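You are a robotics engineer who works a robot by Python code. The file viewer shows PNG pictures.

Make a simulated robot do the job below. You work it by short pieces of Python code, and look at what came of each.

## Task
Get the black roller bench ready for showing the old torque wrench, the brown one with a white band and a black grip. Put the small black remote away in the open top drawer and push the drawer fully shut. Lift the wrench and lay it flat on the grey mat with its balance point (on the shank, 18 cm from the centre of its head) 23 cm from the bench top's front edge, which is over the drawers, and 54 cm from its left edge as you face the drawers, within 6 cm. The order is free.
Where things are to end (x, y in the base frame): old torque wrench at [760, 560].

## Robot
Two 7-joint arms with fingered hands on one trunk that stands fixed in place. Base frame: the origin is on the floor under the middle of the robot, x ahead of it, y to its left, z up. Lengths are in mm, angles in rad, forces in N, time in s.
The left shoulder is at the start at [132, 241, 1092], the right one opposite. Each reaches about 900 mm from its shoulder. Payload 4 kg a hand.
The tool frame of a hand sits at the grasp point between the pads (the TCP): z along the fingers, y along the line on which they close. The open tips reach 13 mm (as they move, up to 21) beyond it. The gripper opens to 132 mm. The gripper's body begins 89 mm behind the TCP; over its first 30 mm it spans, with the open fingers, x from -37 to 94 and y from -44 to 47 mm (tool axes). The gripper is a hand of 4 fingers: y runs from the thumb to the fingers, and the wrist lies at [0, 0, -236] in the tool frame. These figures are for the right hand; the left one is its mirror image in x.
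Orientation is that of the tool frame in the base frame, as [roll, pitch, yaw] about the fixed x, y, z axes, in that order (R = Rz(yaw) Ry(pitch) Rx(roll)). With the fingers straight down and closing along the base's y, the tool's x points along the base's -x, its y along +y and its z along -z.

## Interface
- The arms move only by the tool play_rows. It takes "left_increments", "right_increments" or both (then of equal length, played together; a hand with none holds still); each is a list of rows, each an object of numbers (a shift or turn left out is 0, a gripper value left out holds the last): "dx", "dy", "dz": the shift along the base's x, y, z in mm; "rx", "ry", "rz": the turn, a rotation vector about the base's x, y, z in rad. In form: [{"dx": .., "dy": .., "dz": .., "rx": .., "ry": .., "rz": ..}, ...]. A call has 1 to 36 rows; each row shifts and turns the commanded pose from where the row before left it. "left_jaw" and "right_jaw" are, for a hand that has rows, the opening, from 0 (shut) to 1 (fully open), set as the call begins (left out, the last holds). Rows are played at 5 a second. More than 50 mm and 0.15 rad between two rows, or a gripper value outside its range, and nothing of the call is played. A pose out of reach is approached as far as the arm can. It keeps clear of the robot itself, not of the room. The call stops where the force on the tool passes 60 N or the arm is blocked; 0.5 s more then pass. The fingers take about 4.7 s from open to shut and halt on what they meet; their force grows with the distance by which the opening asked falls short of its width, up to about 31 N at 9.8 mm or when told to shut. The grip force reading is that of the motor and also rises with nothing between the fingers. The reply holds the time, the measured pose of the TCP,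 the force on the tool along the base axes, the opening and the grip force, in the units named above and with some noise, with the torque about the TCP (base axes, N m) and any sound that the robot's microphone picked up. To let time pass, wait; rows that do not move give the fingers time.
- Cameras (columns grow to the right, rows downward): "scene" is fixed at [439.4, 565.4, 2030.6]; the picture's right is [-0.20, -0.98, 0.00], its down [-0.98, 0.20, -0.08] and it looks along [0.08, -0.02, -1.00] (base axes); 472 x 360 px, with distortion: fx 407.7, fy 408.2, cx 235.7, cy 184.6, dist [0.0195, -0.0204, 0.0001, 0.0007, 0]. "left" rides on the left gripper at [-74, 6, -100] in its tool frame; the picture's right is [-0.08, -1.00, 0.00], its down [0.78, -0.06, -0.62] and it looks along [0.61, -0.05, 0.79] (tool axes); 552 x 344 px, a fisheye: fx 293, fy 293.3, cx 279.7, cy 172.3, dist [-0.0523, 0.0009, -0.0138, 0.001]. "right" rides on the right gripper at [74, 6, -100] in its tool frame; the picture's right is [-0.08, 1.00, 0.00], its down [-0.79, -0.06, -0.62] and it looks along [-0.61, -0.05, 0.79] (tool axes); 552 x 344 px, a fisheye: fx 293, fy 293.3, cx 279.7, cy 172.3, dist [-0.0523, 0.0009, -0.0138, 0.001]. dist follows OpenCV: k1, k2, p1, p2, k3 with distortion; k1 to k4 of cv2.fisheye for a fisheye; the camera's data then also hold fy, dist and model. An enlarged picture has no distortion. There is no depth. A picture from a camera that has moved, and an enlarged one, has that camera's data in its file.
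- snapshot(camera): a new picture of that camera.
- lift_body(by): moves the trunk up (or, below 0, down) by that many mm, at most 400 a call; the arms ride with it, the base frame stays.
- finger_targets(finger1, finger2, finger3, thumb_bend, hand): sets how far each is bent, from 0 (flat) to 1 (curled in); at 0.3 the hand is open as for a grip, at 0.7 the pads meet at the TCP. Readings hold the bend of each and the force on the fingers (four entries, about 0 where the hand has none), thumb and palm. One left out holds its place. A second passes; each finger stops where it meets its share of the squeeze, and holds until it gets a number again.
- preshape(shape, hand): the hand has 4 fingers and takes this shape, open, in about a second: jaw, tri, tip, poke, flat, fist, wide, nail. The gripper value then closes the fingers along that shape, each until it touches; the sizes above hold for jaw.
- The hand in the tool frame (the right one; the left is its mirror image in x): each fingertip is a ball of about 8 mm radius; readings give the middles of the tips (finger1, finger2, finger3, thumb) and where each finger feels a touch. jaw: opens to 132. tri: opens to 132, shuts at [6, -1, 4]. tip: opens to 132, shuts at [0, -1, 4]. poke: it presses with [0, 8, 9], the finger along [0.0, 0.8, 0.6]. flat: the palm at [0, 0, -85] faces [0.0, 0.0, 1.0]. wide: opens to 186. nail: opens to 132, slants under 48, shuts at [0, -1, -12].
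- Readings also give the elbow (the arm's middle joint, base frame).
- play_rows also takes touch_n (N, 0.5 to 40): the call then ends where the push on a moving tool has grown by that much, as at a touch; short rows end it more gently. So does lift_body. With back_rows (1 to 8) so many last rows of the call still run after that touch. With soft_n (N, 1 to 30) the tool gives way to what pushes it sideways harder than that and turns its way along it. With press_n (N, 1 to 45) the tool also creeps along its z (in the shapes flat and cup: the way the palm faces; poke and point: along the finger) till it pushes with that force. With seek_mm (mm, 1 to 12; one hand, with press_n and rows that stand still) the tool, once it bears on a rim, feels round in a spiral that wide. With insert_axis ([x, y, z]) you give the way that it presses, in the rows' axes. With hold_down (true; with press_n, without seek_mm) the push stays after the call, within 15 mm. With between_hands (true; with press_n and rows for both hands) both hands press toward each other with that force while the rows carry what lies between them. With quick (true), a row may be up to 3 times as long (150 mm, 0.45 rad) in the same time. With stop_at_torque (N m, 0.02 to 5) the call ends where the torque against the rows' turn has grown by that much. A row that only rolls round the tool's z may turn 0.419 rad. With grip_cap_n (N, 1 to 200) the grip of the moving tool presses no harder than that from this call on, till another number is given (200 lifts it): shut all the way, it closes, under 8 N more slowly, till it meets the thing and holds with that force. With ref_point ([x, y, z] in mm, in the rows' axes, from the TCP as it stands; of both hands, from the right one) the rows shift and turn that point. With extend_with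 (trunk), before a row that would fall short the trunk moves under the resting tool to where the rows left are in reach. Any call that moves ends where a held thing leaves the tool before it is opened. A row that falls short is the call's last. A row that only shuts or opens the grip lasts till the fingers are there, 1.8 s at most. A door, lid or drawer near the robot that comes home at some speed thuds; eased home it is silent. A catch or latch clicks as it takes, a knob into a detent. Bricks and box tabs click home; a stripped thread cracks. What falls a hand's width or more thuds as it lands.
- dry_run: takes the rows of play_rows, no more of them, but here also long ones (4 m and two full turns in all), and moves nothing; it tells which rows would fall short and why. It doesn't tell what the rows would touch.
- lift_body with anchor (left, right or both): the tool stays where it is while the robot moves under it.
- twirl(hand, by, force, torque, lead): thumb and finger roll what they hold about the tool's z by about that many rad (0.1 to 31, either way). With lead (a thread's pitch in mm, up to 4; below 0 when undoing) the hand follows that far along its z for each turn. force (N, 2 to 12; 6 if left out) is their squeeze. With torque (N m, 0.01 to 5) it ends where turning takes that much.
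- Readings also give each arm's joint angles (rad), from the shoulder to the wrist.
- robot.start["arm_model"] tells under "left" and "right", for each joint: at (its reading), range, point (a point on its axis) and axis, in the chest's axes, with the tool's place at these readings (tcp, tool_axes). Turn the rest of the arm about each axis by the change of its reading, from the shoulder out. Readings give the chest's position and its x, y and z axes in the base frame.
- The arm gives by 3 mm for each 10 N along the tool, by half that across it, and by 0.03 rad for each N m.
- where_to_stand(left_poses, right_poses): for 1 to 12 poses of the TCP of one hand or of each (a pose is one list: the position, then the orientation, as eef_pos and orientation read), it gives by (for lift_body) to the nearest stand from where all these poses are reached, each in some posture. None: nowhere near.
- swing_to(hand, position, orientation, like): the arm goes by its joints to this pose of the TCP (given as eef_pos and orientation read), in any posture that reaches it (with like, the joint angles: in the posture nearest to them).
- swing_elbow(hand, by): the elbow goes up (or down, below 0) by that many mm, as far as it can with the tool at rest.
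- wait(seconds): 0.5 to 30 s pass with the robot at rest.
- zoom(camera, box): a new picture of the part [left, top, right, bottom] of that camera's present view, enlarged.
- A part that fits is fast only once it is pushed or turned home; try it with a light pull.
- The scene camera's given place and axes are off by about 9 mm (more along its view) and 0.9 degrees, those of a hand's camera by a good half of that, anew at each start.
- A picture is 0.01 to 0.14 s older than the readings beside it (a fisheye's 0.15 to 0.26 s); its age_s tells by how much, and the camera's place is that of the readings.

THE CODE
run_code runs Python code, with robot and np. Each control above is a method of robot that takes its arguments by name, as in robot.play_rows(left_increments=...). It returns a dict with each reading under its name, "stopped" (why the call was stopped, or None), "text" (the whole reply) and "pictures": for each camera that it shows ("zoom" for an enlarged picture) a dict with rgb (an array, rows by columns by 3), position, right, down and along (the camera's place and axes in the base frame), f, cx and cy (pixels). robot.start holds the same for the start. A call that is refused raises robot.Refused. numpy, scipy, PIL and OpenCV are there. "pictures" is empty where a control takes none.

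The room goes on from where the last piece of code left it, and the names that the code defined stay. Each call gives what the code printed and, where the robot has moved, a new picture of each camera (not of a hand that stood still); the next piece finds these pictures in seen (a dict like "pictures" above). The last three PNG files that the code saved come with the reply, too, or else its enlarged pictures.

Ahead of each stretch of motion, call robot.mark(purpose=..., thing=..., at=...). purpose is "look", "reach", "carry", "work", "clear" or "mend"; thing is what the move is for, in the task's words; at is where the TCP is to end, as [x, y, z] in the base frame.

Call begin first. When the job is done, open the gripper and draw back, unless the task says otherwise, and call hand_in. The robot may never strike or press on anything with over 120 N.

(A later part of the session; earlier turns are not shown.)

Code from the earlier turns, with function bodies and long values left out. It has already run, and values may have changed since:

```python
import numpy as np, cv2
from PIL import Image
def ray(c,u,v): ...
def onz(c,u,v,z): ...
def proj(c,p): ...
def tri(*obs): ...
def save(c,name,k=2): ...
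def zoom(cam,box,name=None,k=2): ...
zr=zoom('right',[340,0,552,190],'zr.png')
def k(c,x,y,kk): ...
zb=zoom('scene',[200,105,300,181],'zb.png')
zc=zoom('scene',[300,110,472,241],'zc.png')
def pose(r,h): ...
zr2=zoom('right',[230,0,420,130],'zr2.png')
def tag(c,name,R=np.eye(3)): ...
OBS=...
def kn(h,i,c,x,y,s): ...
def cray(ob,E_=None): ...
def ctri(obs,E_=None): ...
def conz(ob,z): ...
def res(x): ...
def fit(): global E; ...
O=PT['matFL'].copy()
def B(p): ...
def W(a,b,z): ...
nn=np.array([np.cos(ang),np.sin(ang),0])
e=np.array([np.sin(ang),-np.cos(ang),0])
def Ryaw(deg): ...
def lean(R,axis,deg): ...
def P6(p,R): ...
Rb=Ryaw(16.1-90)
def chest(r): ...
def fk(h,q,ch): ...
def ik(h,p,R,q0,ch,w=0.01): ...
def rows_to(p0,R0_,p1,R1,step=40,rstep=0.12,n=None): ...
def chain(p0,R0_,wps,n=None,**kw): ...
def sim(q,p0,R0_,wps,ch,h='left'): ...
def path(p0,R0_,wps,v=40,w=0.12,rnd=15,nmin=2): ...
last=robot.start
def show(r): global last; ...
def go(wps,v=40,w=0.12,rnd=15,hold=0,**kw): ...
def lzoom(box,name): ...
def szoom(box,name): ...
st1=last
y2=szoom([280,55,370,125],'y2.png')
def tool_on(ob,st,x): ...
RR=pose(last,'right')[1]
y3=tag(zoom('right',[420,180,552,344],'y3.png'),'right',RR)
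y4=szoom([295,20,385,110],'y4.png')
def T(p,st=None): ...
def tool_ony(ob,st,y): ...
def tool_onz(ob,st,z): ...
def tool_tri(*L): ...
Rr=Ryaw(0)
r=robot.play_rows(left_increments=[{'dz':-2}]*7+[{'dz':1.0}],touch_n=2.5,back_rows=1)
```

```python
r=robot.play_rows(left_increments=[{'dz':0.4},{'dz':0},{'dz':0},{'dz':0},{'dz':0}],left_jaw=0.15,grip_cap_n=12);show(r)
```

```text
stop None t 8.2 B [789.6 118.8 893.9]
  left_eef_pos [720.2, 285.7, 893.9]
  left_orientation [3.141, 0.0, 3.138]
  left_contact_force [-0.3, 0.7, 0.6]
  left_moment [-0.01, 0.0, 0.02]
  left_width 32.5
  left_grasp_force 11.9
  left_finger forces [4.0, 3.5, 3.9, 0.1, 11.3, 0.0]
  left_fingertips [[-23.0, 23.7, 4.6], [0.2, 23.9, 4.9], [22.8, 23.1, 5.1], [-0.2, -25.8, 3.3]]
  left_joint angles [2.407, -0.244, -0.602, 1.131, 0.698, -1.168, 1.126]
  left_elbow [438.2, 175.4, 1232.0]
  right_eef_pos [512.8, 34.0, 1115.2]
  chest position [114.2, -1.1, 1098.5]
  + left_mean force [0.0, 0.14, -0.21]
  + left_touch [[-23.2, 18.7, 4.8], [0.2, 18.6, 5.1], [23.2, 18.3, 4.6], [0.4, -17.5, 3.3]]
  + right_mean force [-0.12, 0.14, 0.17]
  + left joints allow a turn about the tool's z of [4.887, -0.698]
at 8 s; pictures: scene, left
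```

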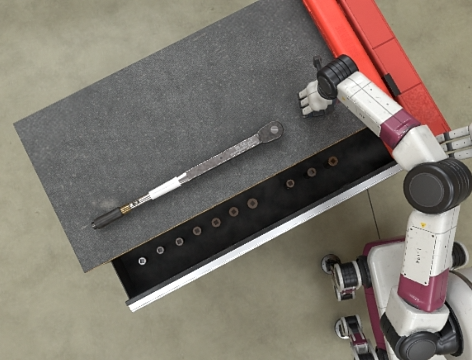

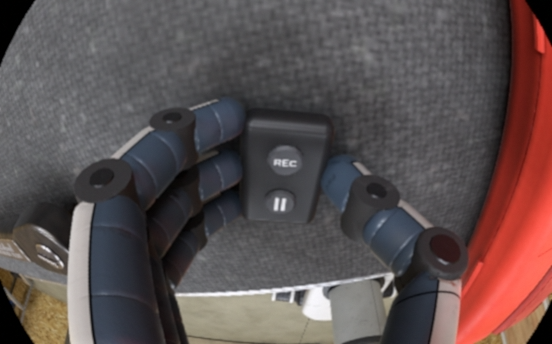

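```python
RA=Ryaw(16.1-180)
p,R=pose(last,'left')
wps=[(p+[0,0,55],Ryaw(-3)),(W(690,20,962),Ryaw(-82)),(W(558,-73,935),Ryaw(-158)),(W(558,-73,860),RA)]
rows=path(p,R,wps,v=35,w=0.14,rnd=12)
d=robot.dry_run(left_increments=rows)['text'];print(len(rows),d)
print(robot.dry_run(left_increments=chain(p,R,wps+[(W(558,-73,703),RA)],n=1))['text'])
if d.startswith('every row'):
    robot.mark(purpose='carry',thing='small black remote',at=[float(x) for x in W(558,-73,704).round()])
    r=robot.play_rows(left_increments=rows);show(r)
```

```text
26 every row is in reach
left fingertips at the last pose, as now bent (base frame): [[457.0, 426.0, 857.0], [479.0, 432.0, 857.0], [501.0, 439.0, 857.0], [465.0, 480.0, 859.0]]
every row is in reach
left fingertips at the last pose, as now bent (base frame): [[457.0, 426.0, 699.0], [479.0, 432.0, 699.0], [501.0, 439.0, 699.0], [465.0, 479.0, 701.0]]
stop None t 13.9 B [557.  -72.8 862. ]
  left_eef_pos [471.6, 456.1, 862.0]
  left_orientation [-3.139, 0.001, 0.283]
  left_contact_force [-0.2, 0.4, 0.4]
  left_moment [0.0, -0.05, 0.01]
  left_width 32.5
  left_grasp_force 12.3
  left_finger forces [3.8, 3.4, 3.9, 0.0, 11.2, 0.0]
  left_fingertips [[-23.0, 23.7, 4.6], [0.2, 23.9, 4.9], [22.8, 23.1, 5.1], [-0.2, -25.8, 3.3]]
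  left_joint angles [2.862, 0.161, -0.578, 2.025, 0.387, -0.553, -2.183]
  left_elbow [346.9, 312.2, 1352.1]
  right_eef_pos [513.4, 34.8, 1115.9]
  chest position [113.2, -0.4, 1097.0]
  + left_touch [[-23.1, 18.5, 5.3], [0.1, 18.4, 5.1], [22.6, 18.1, 5.5], [0.1, -18.4, 2.8]]
  + left joints allow a turn about the tool's z of [1.222, -4.189]
at 14 s; pictures: scene, left
```

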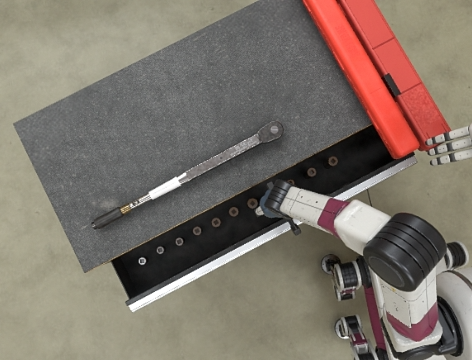

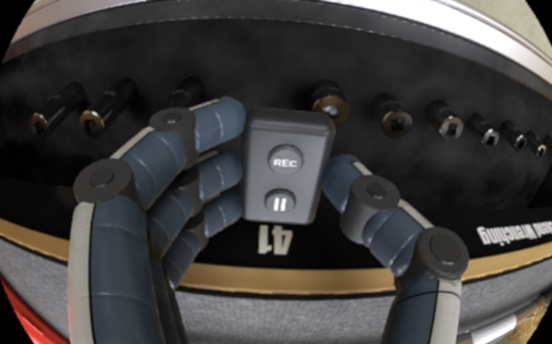

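```python
L2=tag(seen['left'],'left',pose(last,'left')[1]);st2=last
im=Image.fromarray((255*(L2['rgb']/255.)**0.6).astype(np.uint8));im.resize((1656,1032),Image.LANCZOS).save('l2.png')
x1=lzoom([270,0,440,150],'x1.png')
im=Image.fromarray((255*(x1['rgb']/255.)**0.6).astype(np.uint8));im.resize((1104,1104),Image.LANCZOS).save('x1.png')
x2=tag(zoom('right',[440,0,552,110],'x2.png'),'right',pose(last,'right')[1])
```

```text
at 14 s; pictures: l2.png, x1.png, x2.png
```

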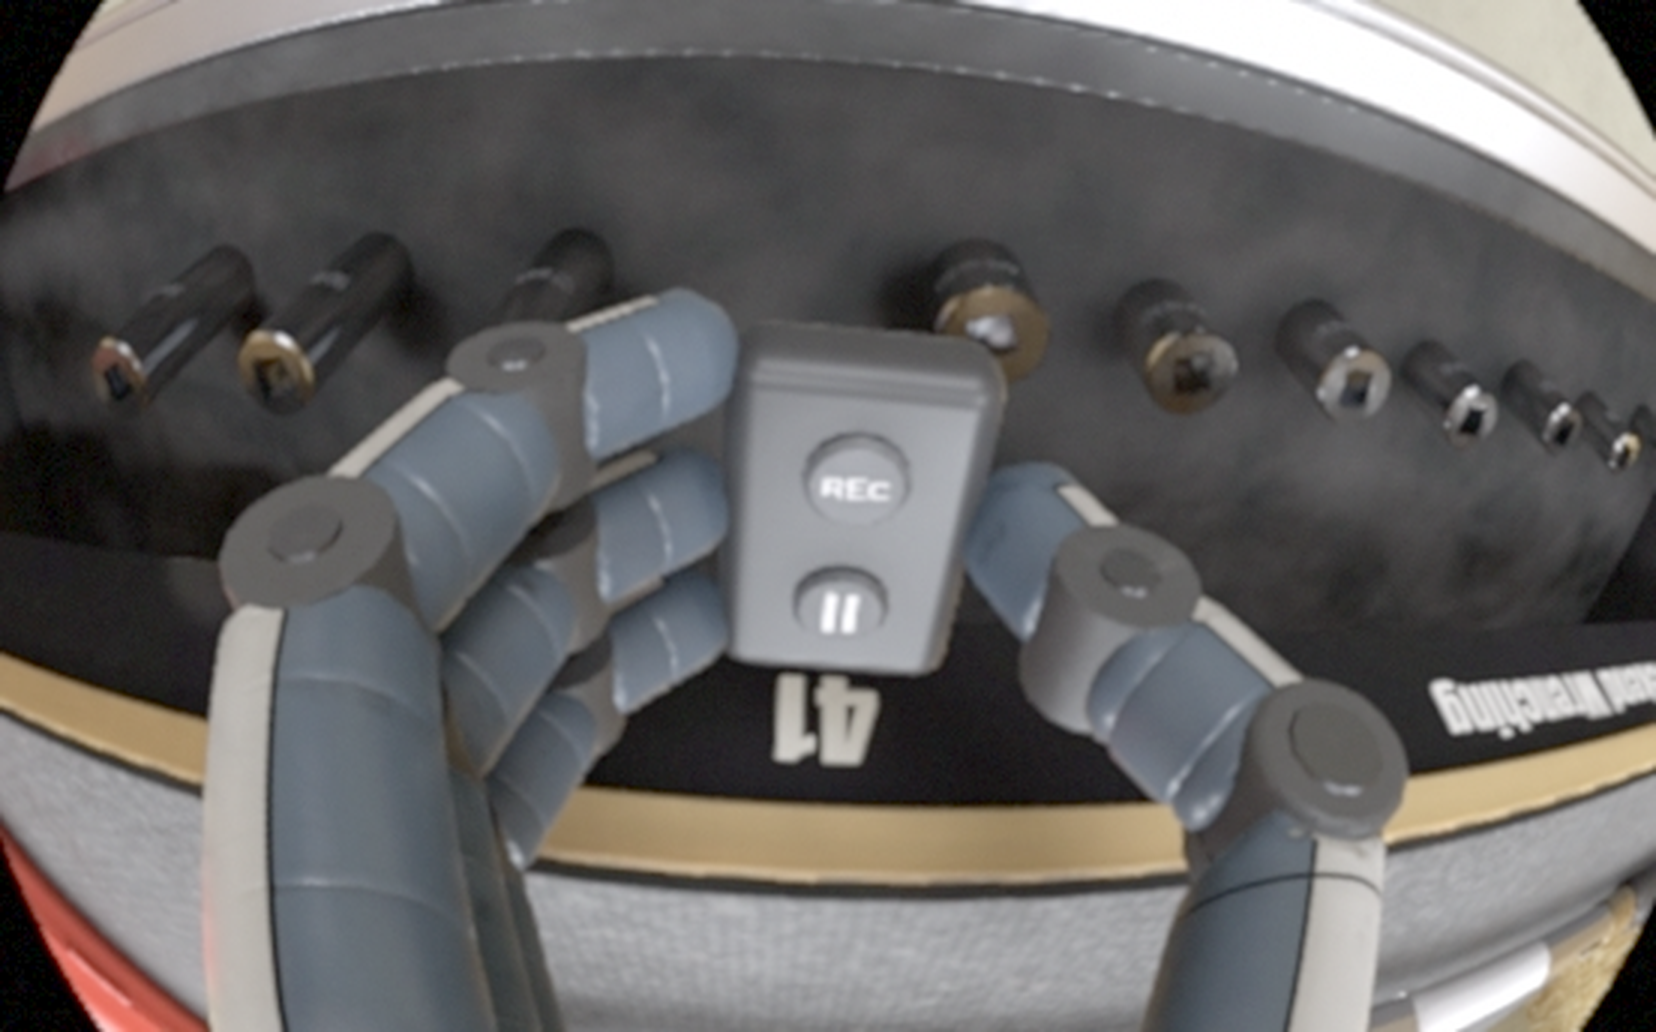

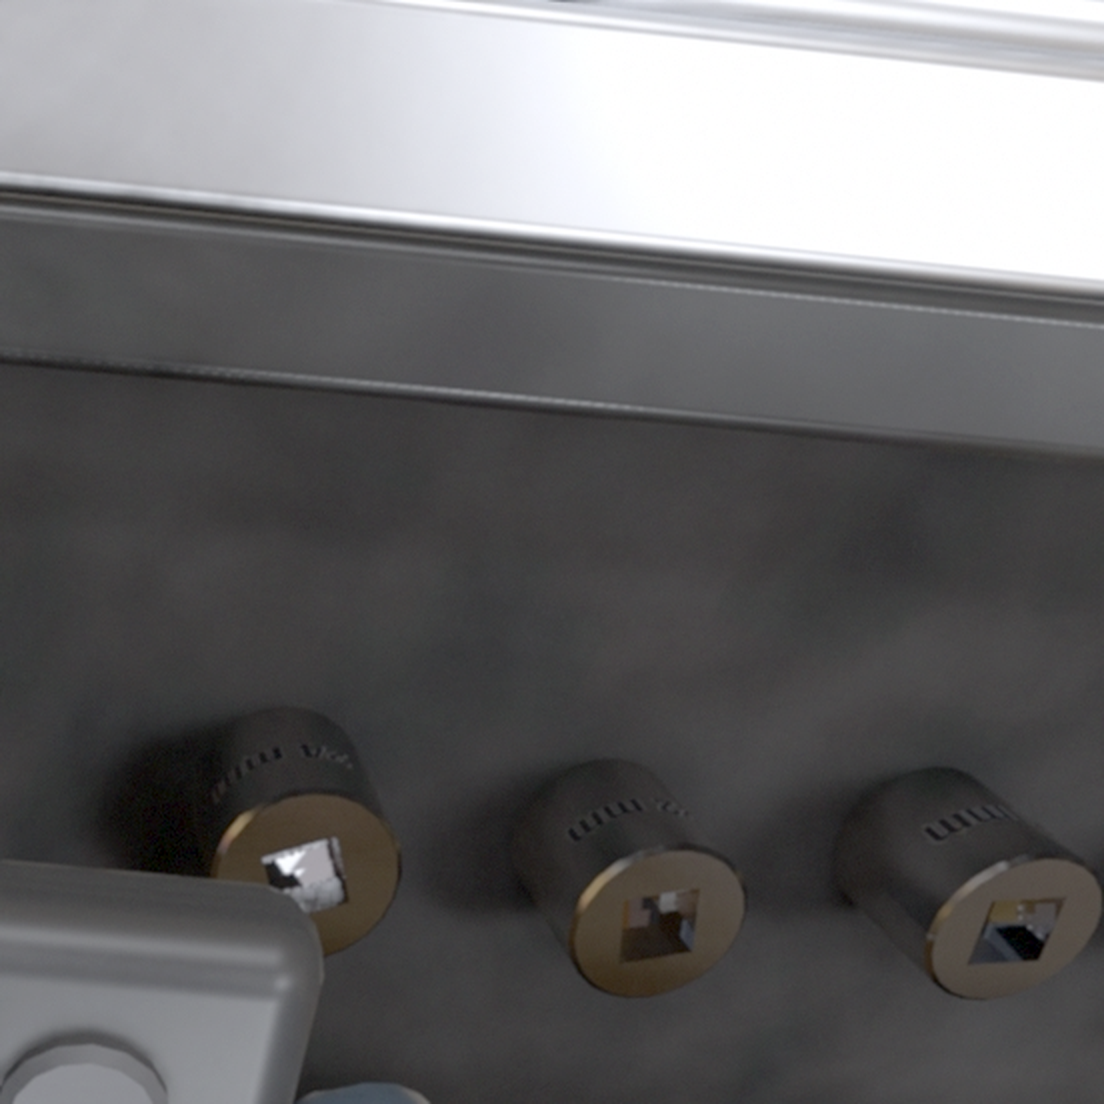

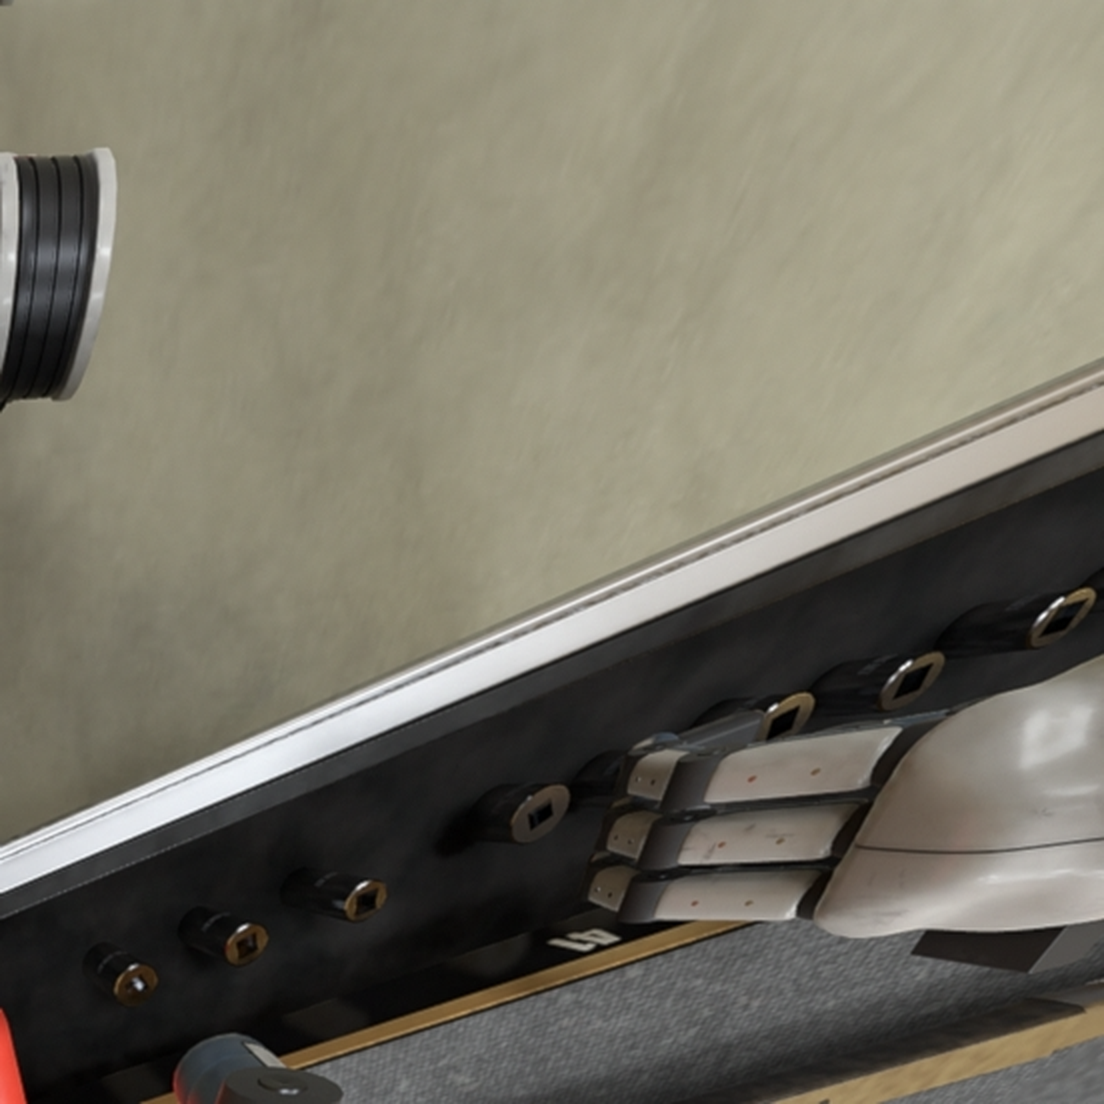

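```python
OBS['s4'].append(k(x1,306,877,2));OBS['s5'].append(k(x1,659,925,2));OBS['s6'].append(k(x1,1016,931,2))
OBS['s2'].append(k(L2,276,374,3));OBS['s1'].append(k(L2,119,375,3))
fit()
PT={n:ctri(o)[0] for n,o in OBS.items()}
for n in ('frontL','frontRo','handleL','handleR','s3','s4','hole','head','28','matFL'): print(n,B(PT[n]))
print('s4 edge',B(conz(k(x1,400,870,2),PT['s4'][2])),B(conz(k(x1,212,880,2),PT['s4'][2])))
for z in (685,690,695):print('s4 base front',B(conz(k(x1,290,707,2),z)),'s3',B(conz(k(L2,580,229,3),z)),B(conz(k(L2,613,275,3),z)))
print('front inner',B(conz(k(x1,0,362,2),794)),B(conz(k(x1,1100,457,2),794)),'outer',B(conz(k(x1,0,200,2),794)),'handle',B(conz(k(L2,1400,15,3),790)))
print('mat edge',B(conz(k(L2,900,897,3),879)),'wood',B(conz(k(L2,900,882,3),876)),B(conz(k(L2,900,868,3),876)))
p,er=ctri([k(L2,826,720,3),k(zr,664,797,2)]);print('logo',B(p),er)
print('knuckles',tool_on(k(L2,220,565,3),st2,-33),tool_on(k(L2,1200,590,3),st2,-11),tool_on(k(L2,1405,770,3),st2,-11))
```

```text
[[ 5.433 -2.537 -2.426  0.008 -0.005  0.006]
 [-0.545 -0.862  8.127 -0.004  0.003 -0.004]
 [-1.898 -1.027 -5.018 -0.013 -0.007  0.002]] 18.704018196428624
head [670.7 420.1 923.3] [0.2 0.2]
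hole [623.2 578.8 917.1] [0.3 0.4 0.3]
s1 [569.7 241.4 767.4] [0.4 0.8 0.2 1.3]
s2 [548.3 313.4 766.3] [0.2 1.  0.2 0.7]
s3 [527.1 385.5 768. ] [0.2 0.3 0.1]
s4 [490.6 511.  729.6] [0.4 0.1 0.4 0.4]
s5 [475.9 574.7 729.7] [0.2 0.3 0.2 0.4]
s6 [454.1 637.1 729. ] [0.4 0.4 0.3 0.4]
s7 [439.4 701.1 728.7] [0.8 0.1 0.8]
s8 [416.6 762.7 728.7] [0.2 0.3 0.4]
s9 [401.9 824.9 732. ] [0. 0.]
s10 [380.1 886.9 731.3] [0.4 0.4]
matFL [ 385.8 1011.5  880.9] [0.3 0.3]
frontL [275.1 940.5 795.3] [0.1 0.1]
handleL [240.8 925.7 792.4] [0.2 0.2]
handleR [514.3   1.4 794.4] [0.3 0.2 0.1]
frontRo [539.2   2.3 794. ] [0.4 0.2 0.5]
28 [547.3 838.1 907.1] [0.1 0.1]
REC [732.3 284.5 892.9] [0.4 0.4]
pause [710.1 284.6 892.9] [0.5 0.5]
frontL [  37.1 -127.3  795.3]
frontRo [1011.8 -133.7  794. ]
handleL [  41.7 -164.3  792.4]
handleR [1005.7 -157.8  794.4]
s3 [640.1 -39.1 768. ]
s4 [509.5 -39.3 729.6]
hole [481.2 106.9 917.1]
head [646.8 108.5 923.3]
28 [211.  105.9 907.1]
matFL [ -0.4  -1.2 880.9]
s4 edge [492.8 -42.  729.6] [525.4 -37.4 729.6]
s4 base front [508.6 -53.5 685. ] s3 [640.4 -48.8 685. ] [629.4 -32.1 685. ]
s4 base front [509.6 -55.3 690. ] s3 [638.9 -50.6 690. ] [628.1 -34.3 690. ]
s4 base front [510.6 -57.  695. ] s3 [637.5 -52.4 695. ] [626.9 -36.4 695. ]
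front inner [ 565.9 -123.2  794. ] [ 451.2 -124.1  794. ] outer [ 566.7 -136.5  794. ] handle [ 445.8 -161.2  790. ]
mat edge [539.1   0.3 879. ] wood [539.   -0.3 876. ] [539.8  -5.9 876. ]
logo [552.5   9.  830.1] [[ 0.142  0.177  0.242]
 [-0.142 -0.177 -0.242]]
knuckles [-33.   50.5 -51.4] [-11.  -42.2 -21.4] [-11.  -60.7 -49.4]
at 14 s; pictures: none, as the robot has not moved
```

```python
robot.mark(purpose='carry',thing='small black remote',at=[float(x) for x in W(562,-73,703).round()])
r=go([(W(562,-73,800),RA),(W(562,-73,718),RA)],v=20)
if r['stopped'] is None and np.linalg.norm(r['left_contact_force'])<3:
    r=robot.play_rows(left_increments=[{'dz':-2.2}]*11,touch_n=2.5);show(r)
```

```text
stop None t 16.1 B [562.3 -72.6 718.9]
  left_eef_pos [473.3, 451.0, 718.9]
  left_orientation [-3.14, -0.004, 0.278]
  left_contact_force [-0.6, 0.6, -0.2]
  left_moment [-0.01, -0.01, 0.0]
  left_width 32.2
  left_grasp_force 11.9
  left_finger forces [3.8, 3.0, 4.5, 0.0, 11.1, 0.0]
  left_fingertips [[-23.4, 23.3, 4.6], [0.2, 23.9, 4.9], [22.8, 23.1, 5.1], [-0.2, -25.8, 3.3]]
  left_joint angles [2.532, 0.38, -0.375, 1.948, 0.421, -0.225, -2.225]
  left_elbow [402.4, 377.7, 1255.2]
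  right_eef_pos [513.7, 34.6, 1114.9]
  chest position [113.0, 0.4, 1097.4]
  + left_touch [[-22.8, 16.6, 4.9], [-0.4, 17.6, 5.0], [23.2, 17.7, 4.7], [0.2, -17.9, 2.6]]
  + left joints allow a turn about the tool's z of [2.269, -5.934]
stop stopped in row 8 (left hand): the force on the tool changed by as much as was asked; the commanded pose now lies on the row's line, as far along as the tool got t 18.1 B [561.6 -72.6 705.6]
  left_eef_pos [473.1, 451.7, 705.6]
  left_orientation [-3.14, -0.006, 0.278]
  left_contact_force [0.0, -0.3, 0.5]
  left_moment [0.02, -0.01, 0.01]
  left_width 32.1
  left_grasp_force 12.3
  left_finger forces [4.2, 3.1, 4.4, 0.0, 11.5, 0.0]
  left_fingertips [[-23.4, 23.3, 4.6], [0.2, 23.9, 4.9], [23.3, 22.7, 4.5], [-0.2, -25.8, 3.3]]
  left_joint angles [2.501, 0.396, -0.356, 1.929, 0.415, -0.208, -2.222]
  left_elbow [407.2, 382.7, 1248.8]
  right_eef_pos [513.6, 34.5, 1114.8]
  chest position [113.0, 0.3, 1097.3]
  + left_touch [[-22.5, 18.3, 5.9], [0.2, 17.4, 5.0], [23.1, 17.2, 4.3], [0.1, -18.8, 3.6]]
  + left joints allow a turn about the tool's z of [2.269, -5.934]
  + stopped in row 8 (left hand) the force on the tool changed by as much as was asked; the commanded pose now lies on the row's line, as far along as the tool got
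at 18 s; pictures: scene, left
```

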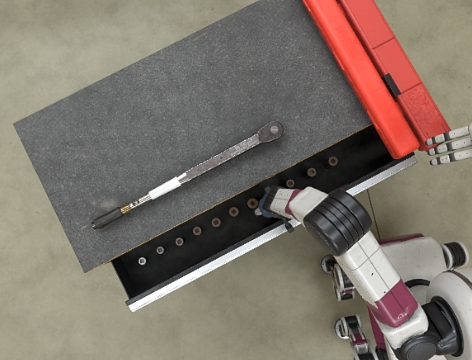

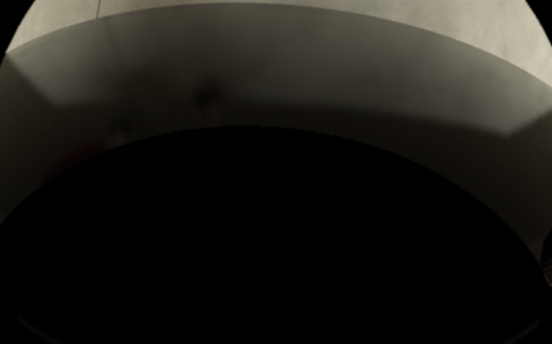

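```python
robot.mark(purpose='clear',thing='small black remote',at=[float(x) for x in W(562,-73,835).round()])
r=robot.play_rows(left_increments=[{'dz':0}],left_jaw=0.35);show(r)
x3=tag(zoom('right',[455,10,520,65]),'right',pose(last,'right')[1])
def gsave(c,name,g=0.6,kk=2):
    im=Image.fromarray((255*(c['rgb']/255.)**g).astype(np.uint8));im.resize((im.width*kk,im.height*kk),Image.LANCZOS).save(name)
gsave(x3,'x3.png')
```

```text
stop None t 19.4 B [561.6 -72.6 705.7]
  left_eef_pos [473.1, 451.7, 705.7]
  left_orientation [-3.14, -0.006, 0.278]
  left_contact_force [-0.4, 1.3, 0.2]
  left_moment [-0.03, -0.02, 0.01]
  left_width 46.3
  left_grasp_force 0.0
  left_finger forces [0.3, 0.0, 0.1, 0.1, 0.0, 0.0]
  left_fingertips [[-22.9, 31.6, 4.3], [0.6, 31.5, 5.2], [22.3, 30.6, 4.7], [-0.1, -33.1, 3.4]]
  left_joint angles [2.501, 0.396, -0.356, 1.929, 0.415, -0.208, -2.222]
  left_elbow [407.2, 382.7, 1248.8]
  right_eef_pos [513.7, 34.5, 1114.8]
  chest position [113.0, 0.3, 1097.3]
  + left_mean force [-0.08, 0.04, 0.57]
  + left_touch [[-28.3, 31.9, 13.8], None, None, None]
  + right_mean force [-0.01, 0.11, -0.08]
  + left joints allow a turn about the tool's z of [2.269, -5.934]
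at 19 s; pictures: scene, left, x3.png
```

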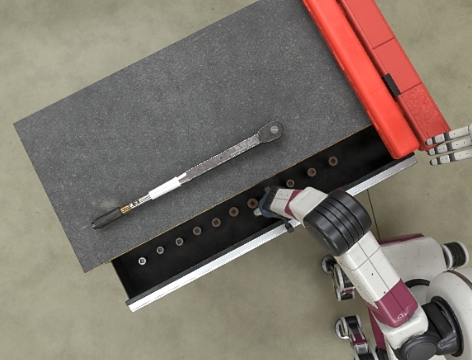

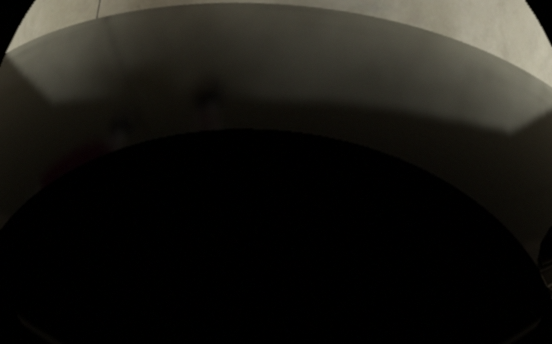

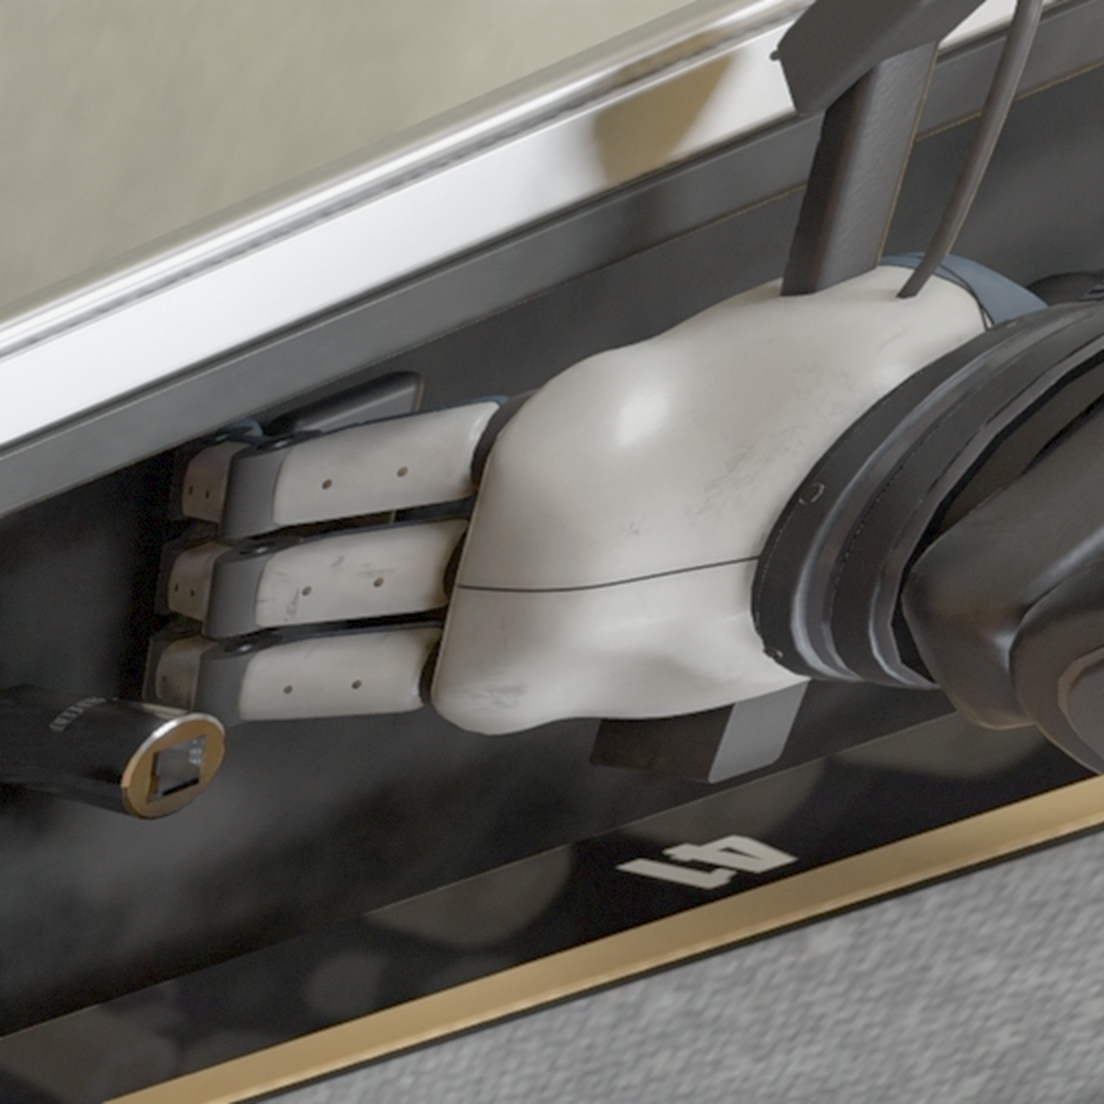

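```python
RP=lean(Rb,e,22)
p,R=pose(last,'left')
wps=[(W(562,-73,842),RA),(W(520,-140,850),lean(Ryaw(-138),e,3)),(W(430,-228,835),lean(Ryaw(-85),e,17)),(W(420,-222,768),RP)]
rows=path(p,R,wps,v=32,w=0.14,rnd=10)
d=robot.dry_run(left_increments=rows)['text'];print(len(rows),d)
print(robot.dry_run(left_increments=chain(p,R,wps+[(W(420,-50,768),RP)],n=1))['text'])
sim(last['left_joint angles'],p,R,wps+[(W(420,-50,768),RP)],chest(last))
q=p.copy()
for x in rows: q=q+[x['dx'],x['dy'],x['dz']];print(B(q),end=' ')
```

```text
19 every row is in reach
left fingertips at the last pose, as now bent (base frame): [[327.0, 532.0, 775.0], [320.0, 554.0, 775.0], [314.0, 576.0, 775.0], [263.0, 537.0, 752.0]]
every row is in reach
left fingertips at the last pose, as now bent (base frame): [[492.0, 580.0, 775.0], [485.0, 602.0, 775.0], [479.0, 624.0, 774.0], [428.0, 585.0, 751.0]]
[562. -73. 842.] [ 2.83  0.19 -0.54  2.03  0.38 -0.5  -2.17] 0.0 elb [ 352.  322. 1343.] wr [ 473.  451. 1078.] 400
[ 520. -140.  850.] [ 2.97  0.24 -0.71  2.25  0.53 -0.36 -2.06] 0.0 elb [ 310.  343. 1368.] wr [ 385.  470. 1086.] 341
[ 430. -228.  835.] [ 2.97  0.41 -1.21  2.42  1.63 -0.57 -2.69] 0.0 elb [ 287.  405. 1352.] wr [ 221.  516. 1061.] 290
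[ 420. -222.  768.] [ 2.85  0.66 -1.12  2.36  2.01 -0.67 -2.91] 0.0 elb [ 290.  474. 1290.] wr [205. 522. 987.] 308
[420. -50. 768.] [ 2.86  0.7  -0.71  1.96  1.65 -0.21 -2.3 ] 0.0 elb [ 294.  478. 1282.] wr [370. 570. 987.] 419
[561.6 -72.6 715.5] [561.7 -72.7 739.5] [561.8 -72.8 770.4] [561.9 -72.9 801.4] [561.6 -73.5 831.5] [553.4 -86.8 843.6] [ 540.9 -106.7  846. ] [ 528.4 -126.6  848.4] [ 515.8 -143.9  849.2] [ 503.  -156.6  847.2] [ 490.3 -169.1  845. ] [ 477.5 -181.6  842.9] [ 464.7 -194.   840.8] [ 452.  -206.5  838.7] [ 439.2 -219.   836.5] [ 429.  -226.7  825.5] [ 424.2 -224.5  796. ] [ 421.1 -222.7  775.6] [ 420. -222.  768.]
at 19 s; pictures: scene
```

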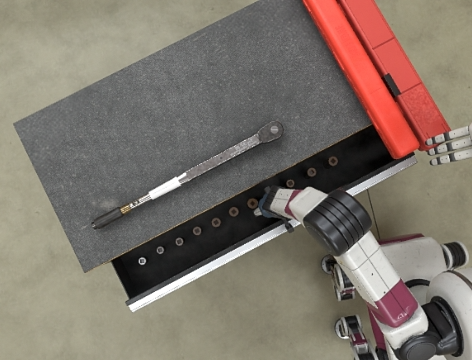

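```python
robot.mark(purpose='reach',thing='top drawer',at=[float(x) for x in W(420,-222,768).round()])
r=robot.play_rows(left_increments=rows);show(r)
x4=szoom([220,160,320,260],None);gsave(x4,'x4.png')
```

```text
stop None t 23.7 B [ 420.9 -223.4  768.2]
  left_eef_pos [289.2, 545.1, 768.2]
  left_orientation [2.757, 0.003, 1.856]
  left_contact_force [-0.1, -0.5, -0.3]
  left_moment [0.02, -0.06, 0.02]
  left_width 46.5
  left_grasp_force 0.2
  left_finger forces [0.0, 0.0, 0.0, 0.0, 0.0, 0.0]
  left_fingertips [[-22.3, 30.5, 5.4], [0.6, 31.5, 5.2], [22.3, 30.6, 4.7], [-0.1, -33.1, 3.4]]
  left_joint angles [2.616, 0.565, -1.094, 2.363, 1.988, -0.887, -2.772]
  left_elbow [350.0, 449.6, 1261.1]
  right_eef_pos [513.2, 34.7, 1114.7]
  chest position [113.1, 0.6, 1097.5]
  + left joints allow a turn about the tool's z of [0.873, -5.934]
at 24 s; pictures: scene, left, x4.png
```

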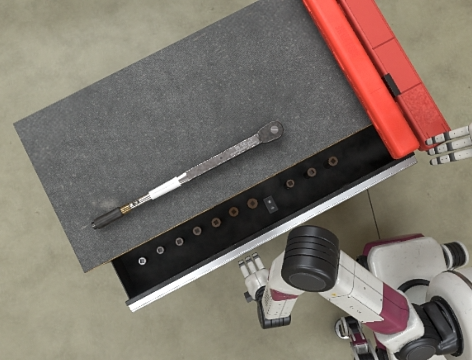

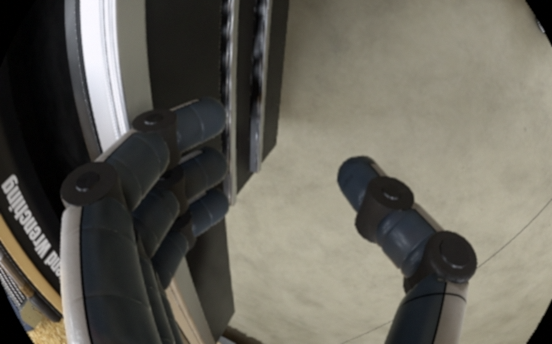

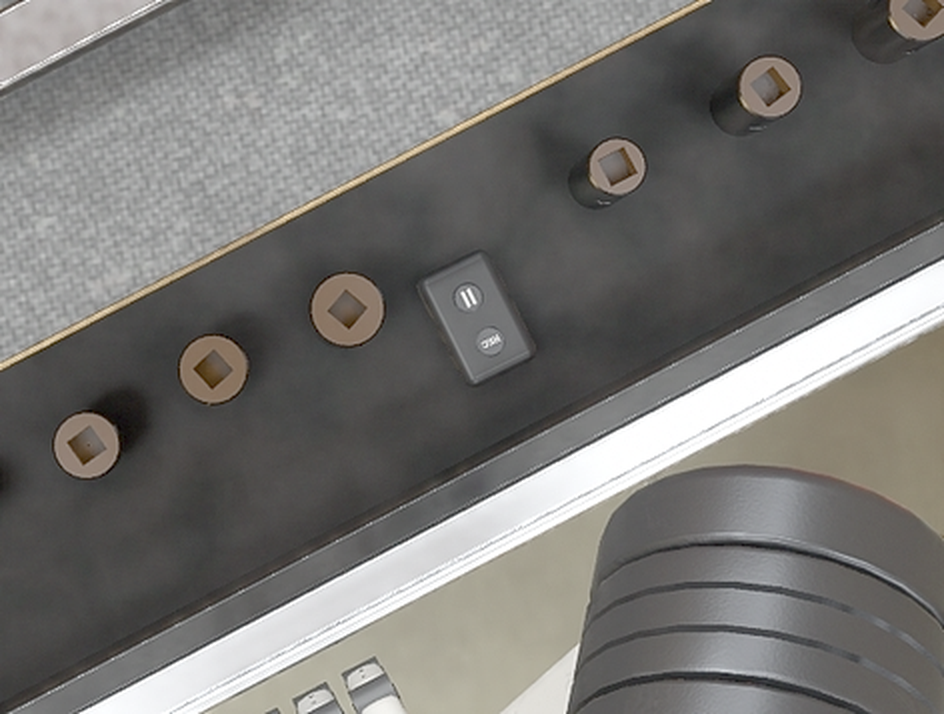

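```python
robot.mark(purpose='work',thing='top drawer',at=[float(x) for x in W(420,-62,768).round()])
st=lambda d:{'dx':float(nn[0]*d),'dy':float(nn[1]*d)}
r=robot.play_rows(left_increments=[st(5)]*35,touch_n=20,grip_cap_n=200);show(r)
```

```text
stop stopped in row 35 (left hand): the force on the tool changed by as much as was asked; the commanded pose now lies on the row's line, as far along as the tool got t 31.1 B [419.9 -70.2 769.4]
  left_eef_pos [436.1, 588.5, 769.4]
  left_orientation [2.746, -0.002, 1.859]
  left_contact_force [-13.9, -3.7, -0.7]
  left_moment [0.09, -0.33, -0.02]
  left_width 45.8
  left_grasp_force 0.0
  left_finger forces [4.1, 5.0, 4.4, 0.0, 0.0, 0.0]
  left_fingertips [[-23.0, 30.8, 5.8], [0.4, 30.1, 4.6], [22.2, 30.1, 4.8], [-0.1, -33.1, 3.4]]
  left_joint angles [2.536, 0.41, -0.866, 2.025, 1.848, -0.675, -2.243]
  left_elbow [391.2, 400.4, 1256.2]
  right_eef_pos [511.4, 33.2, 1116.4]
  chest position [112.8, 0.3, 1097.5]
  + left_touch [[-22.9, 51.9, -6.7], [0.0, 51.6, -6.5], [23.0, 51.9, -6.9], None]
  + left joints allow a turn about the tool's z of [1.745, -5.585]
  + heard click
  + stopped in row 35 (left hand) the force on the tool changed by as much as was asked; the commanded pose now lies on the row's line, as far along as the tool got
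at 31 s; pictures: scene, left
```

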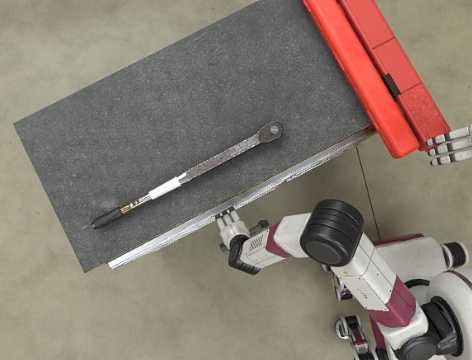

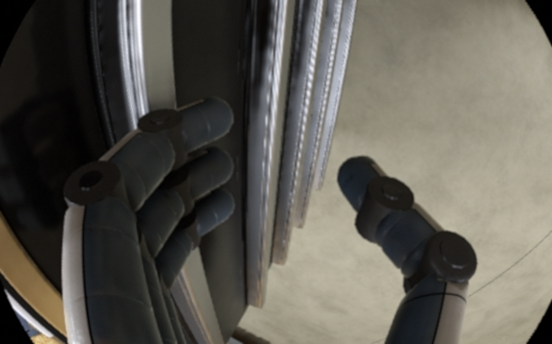

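```python
st3=last
x5=tag(zoom('right',[350,60,520,130]),'right',pose(last,'right')[1]);gsave(x5,'x5.png')
x6=szoom([85,240,135,280],None);gsave(x6,'x6.png')
x7=lzoom([60,0,380,200],None);gsave(x7,'x7.png')
```

```text
at 31 s; pictures: x5.png, x6.png, x7.png
```

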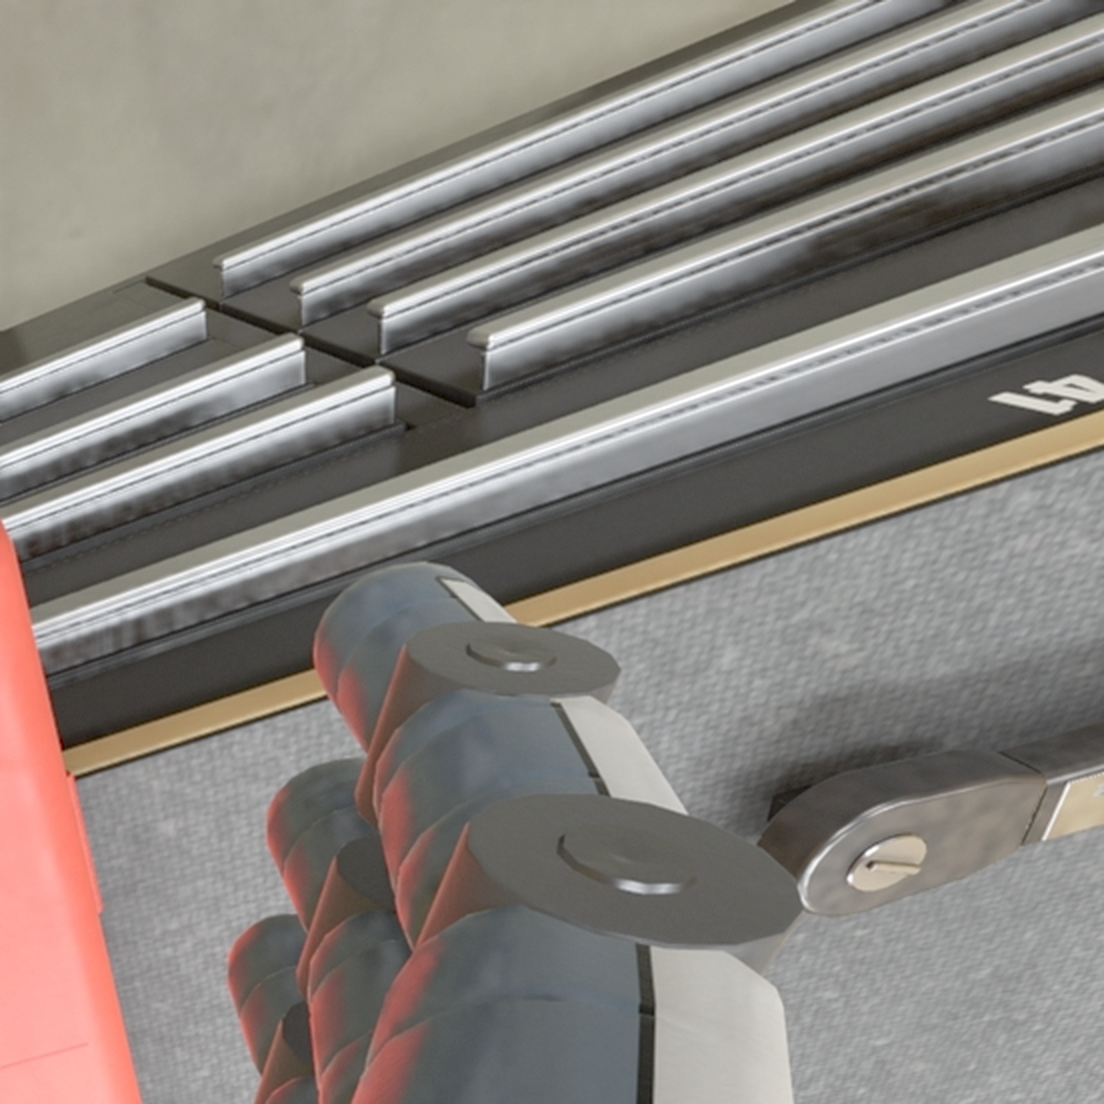

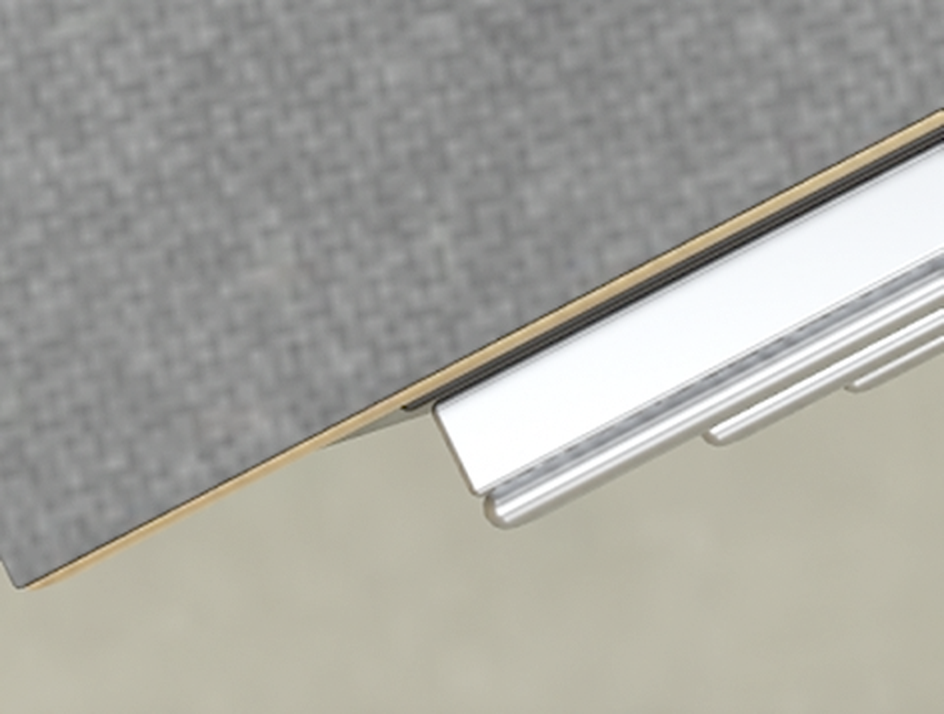

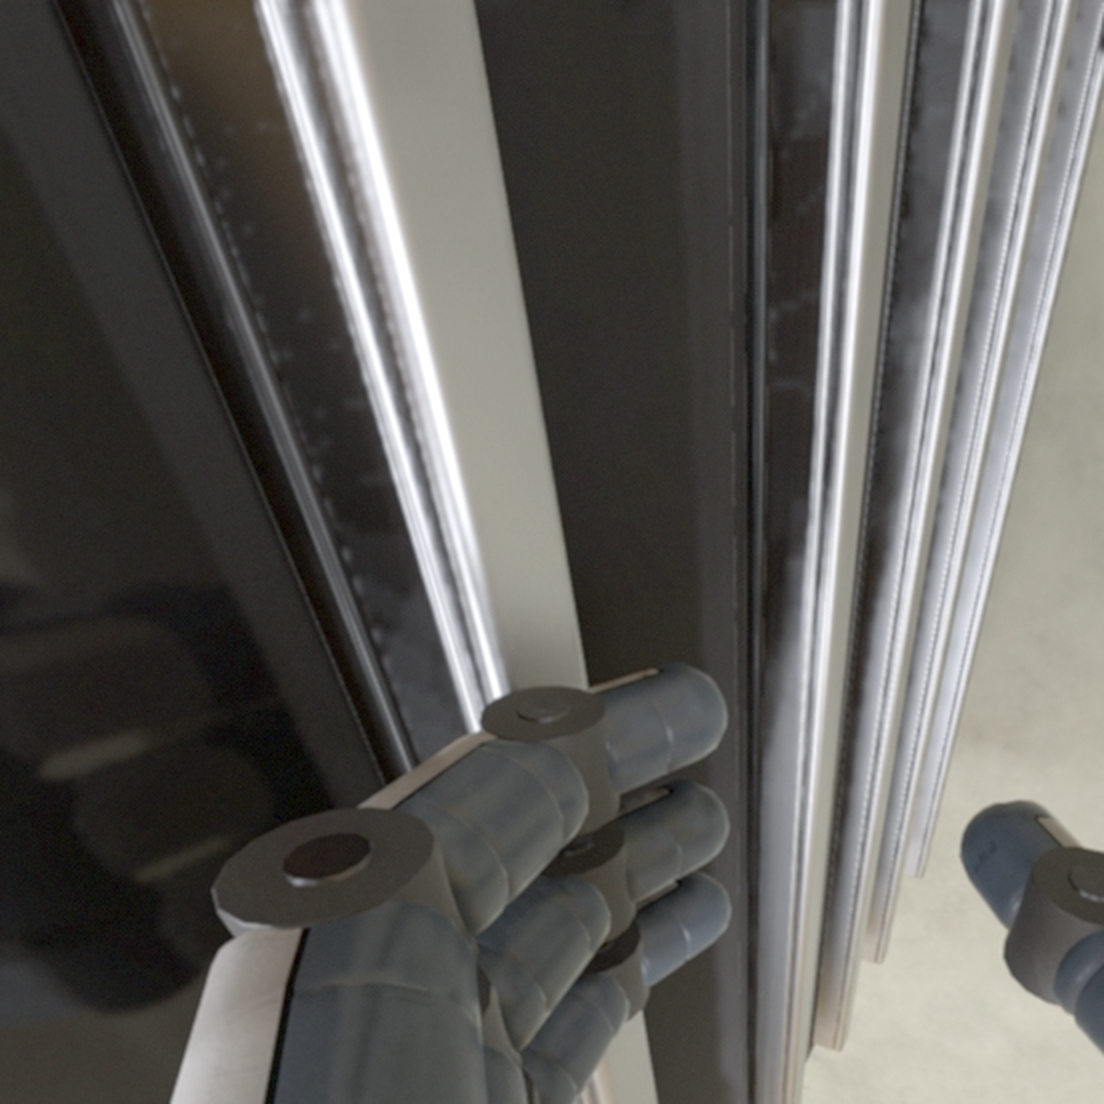

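```python
for o in ([k(zc,690,122,2),k(zr2,238,902,2)],[k(zc,775,73,2),k(zr2,52,970,2)]):
    p,er=ctri(o);print('red',B(p),p.round(),np.linalg.norm(er[0]).round(1))
print('right hand',B(np.array(last['right_eef_pos'])))
p,R=pose(last,'left')
wps=[(W(422,-110,785),RP),(W(440,-90,945),lean(Rb,e,14)),(W(467,107,965),Rb)]
rows=path(p,R,wps,v=35,w=0.12,rnd=18)
d=robot.dry_run(left_increments=rows)['text'];print(len(rows),d)
q=p.copy()
for x in rows: q=q+[x['dx'],x['dy'],x['dz']];print(B(q),end=' ')
print()
print(robot.dry_run(left_increments=chain(p,R,wps+[(W(467,107,910),Rb),(W(467,107,945),Rb),([760,560,945],Rb)],n=1))['text'])
```

```text
red [999.8 -87.2 943.6] [581.  27. 944.] 0.4
red [1048.6  -85.3  942.4] [596. -20. 942.] 0.6
right hand [ 974.3 -151.8 1116.4]
14 every row is in reach
left fingertips at the last pose, as now bent (base frame): [[660.0, 579.0, 958.0], [654.0, 601.0, 958.0], [647.0, 623.0, 958.0], [593.0, 584.0, 960.0]]
[420.5 -79.9 773.5] [422.  -99.6 785.7] [ 425.1 -106.1  812.6] [ 428.8 -102.4  845.6] [432.6 -98.3 878.8] [436.3 -93.9 911.9] [440.2 -83.6 938.8] [444.6 -56.3 948.2] [449.2 -23.2 951.8] [453.7  10.  955.2] [458.3  43.3 958.5] [462.8  76.5 961.9] [465.9  98.7 964.2] [467. 107. 965.] 
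left hand would fall short: row 6 (row 6: the arm is stretched; short by 72.0 mm and 0.0 rad; no clear posture reaches the last pose from here; it does with the tool turned by [0.14, -0.506, 0.0] rad about the base axes; with extend_with the robot looks for a place from which the rows are in reach)
left fingertips at the last pose, as now bent (base frame): [[801.0, 547.0, 938.0], [794.0, 569.0, 938.0], [788.0, 591.0, 938.0], [734.0, 552.0, 940.0]]
at 31 s; pictures: scene
```

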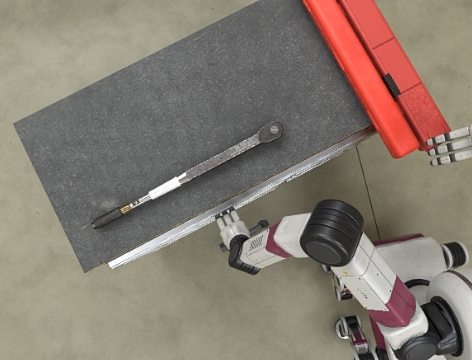

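```python
robot.mark(purpose='reach',thing='old torque wrench',at=[float(x) for x in W(467,107,908).round()])
r=robot.play_rows(left_increments=rows,left_jaw=0.45);show(r)
if r['stopped'] is None:
    r=robot.lift_body(by=-100,anchor='left');show(r);print(r['chest axes'],r['trunk travel left (down, up)'])
    p,R=pose(last,'left')
    print(robot.dry_run(left_increments=chain(p,R,[(W(467,107,908),Rb),(W(467,107,945),Rb),([760,560,945],Rb),([760,560,908],Rb),([760,560,960],Rb)],n=1))['text'])
```

```text
stop None t 34.4 B [467.  112.3 962.8]
  left_eef_pos [624.5, 593.9, 962.8]
  left_orientation [-3.13, 0.009, 1.85]
  left_contact_force [0.3, -0.6, -0.1]
  left_moment [-0.01, -0.02, 0.03]
  left_width 59.0
  left_grasp_force 0.1
  left_finger forces [0.0, 0.0, 0.1, 0.1, 0.1, 0.0]
  left_fingertips [[-22.9, 37.8, 5.4], [-0.6, 37.7, 6.6], [23.0, 37.7, 5.4], [0.0, -39.0, 3.4]]
  left_joint angles [2.327, 0.211, -1.161, 0.927, 0.934, -1.475, -0.731]
  left_elbow [439.0, 337.9, 1213.7]
  right_eef_pos [513.9, 35.1, 1113.9]
  chest position [113.0, -0.3, 1097.3]
  + left joints allow a turn about the tool's z of [2.793, -3.84]
stop None t 36.6 B [467.4 112.2 964.1]
  left_eef_pos [624.5, 593.5, 964.1]
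  left_orientation [-3.132, 0.007, 1.851]
  left_contact_force [1.1, -0.5, 0.1]
  left_moment [0.01, -0.01, -0.01]
  left_width 59.0
  left_grasp_force 0.1
  left_finger forces [0.0, 0.0, 0.0, 0.0, 0.0, 0.1]
  left_fingertips [[-22.9, 37.8, 5.4], [-0.6, 37.7, 6.6], [23.0, 37.7, 5.4], [0.0, -39.0, 3.4]]
  left_joint angles [2.841, 0.12, -1.346, 1.122, 0.894, -1.606, -0.902]
  left_elbow [482.8, 310.9, 1175.8]
  right_eef_pos [518.0, 34.2, 1009.4]
  chest position [188.1, -0.8, 997.6]
[[0.7926, 0.0, -0.6097], [0.0, 1.0, 0.0], [0.6097, 0.0, 0.7926]] [-8.0, 343.0]
left hand would fall short: row 3, 5 (row 3: the arm is stretched; short by 10.0 mm and 0.0 rad; no clear posture reaches the last pose from here; it does with the tool turned by [0.07, -0.244, 0.0] rad about the base axes; with extend_with the robot looks for a place from which the rows are in reach)
left fingertips at the last pose, as now bent (base frame): [[803.0, 548.0, 953.0], [797.0, 570.0, 953.0], [791.0, 592.0, 954.0], [723.0, 549.0, 955.0]]
at 37 s; pictures: scene, right, left
```

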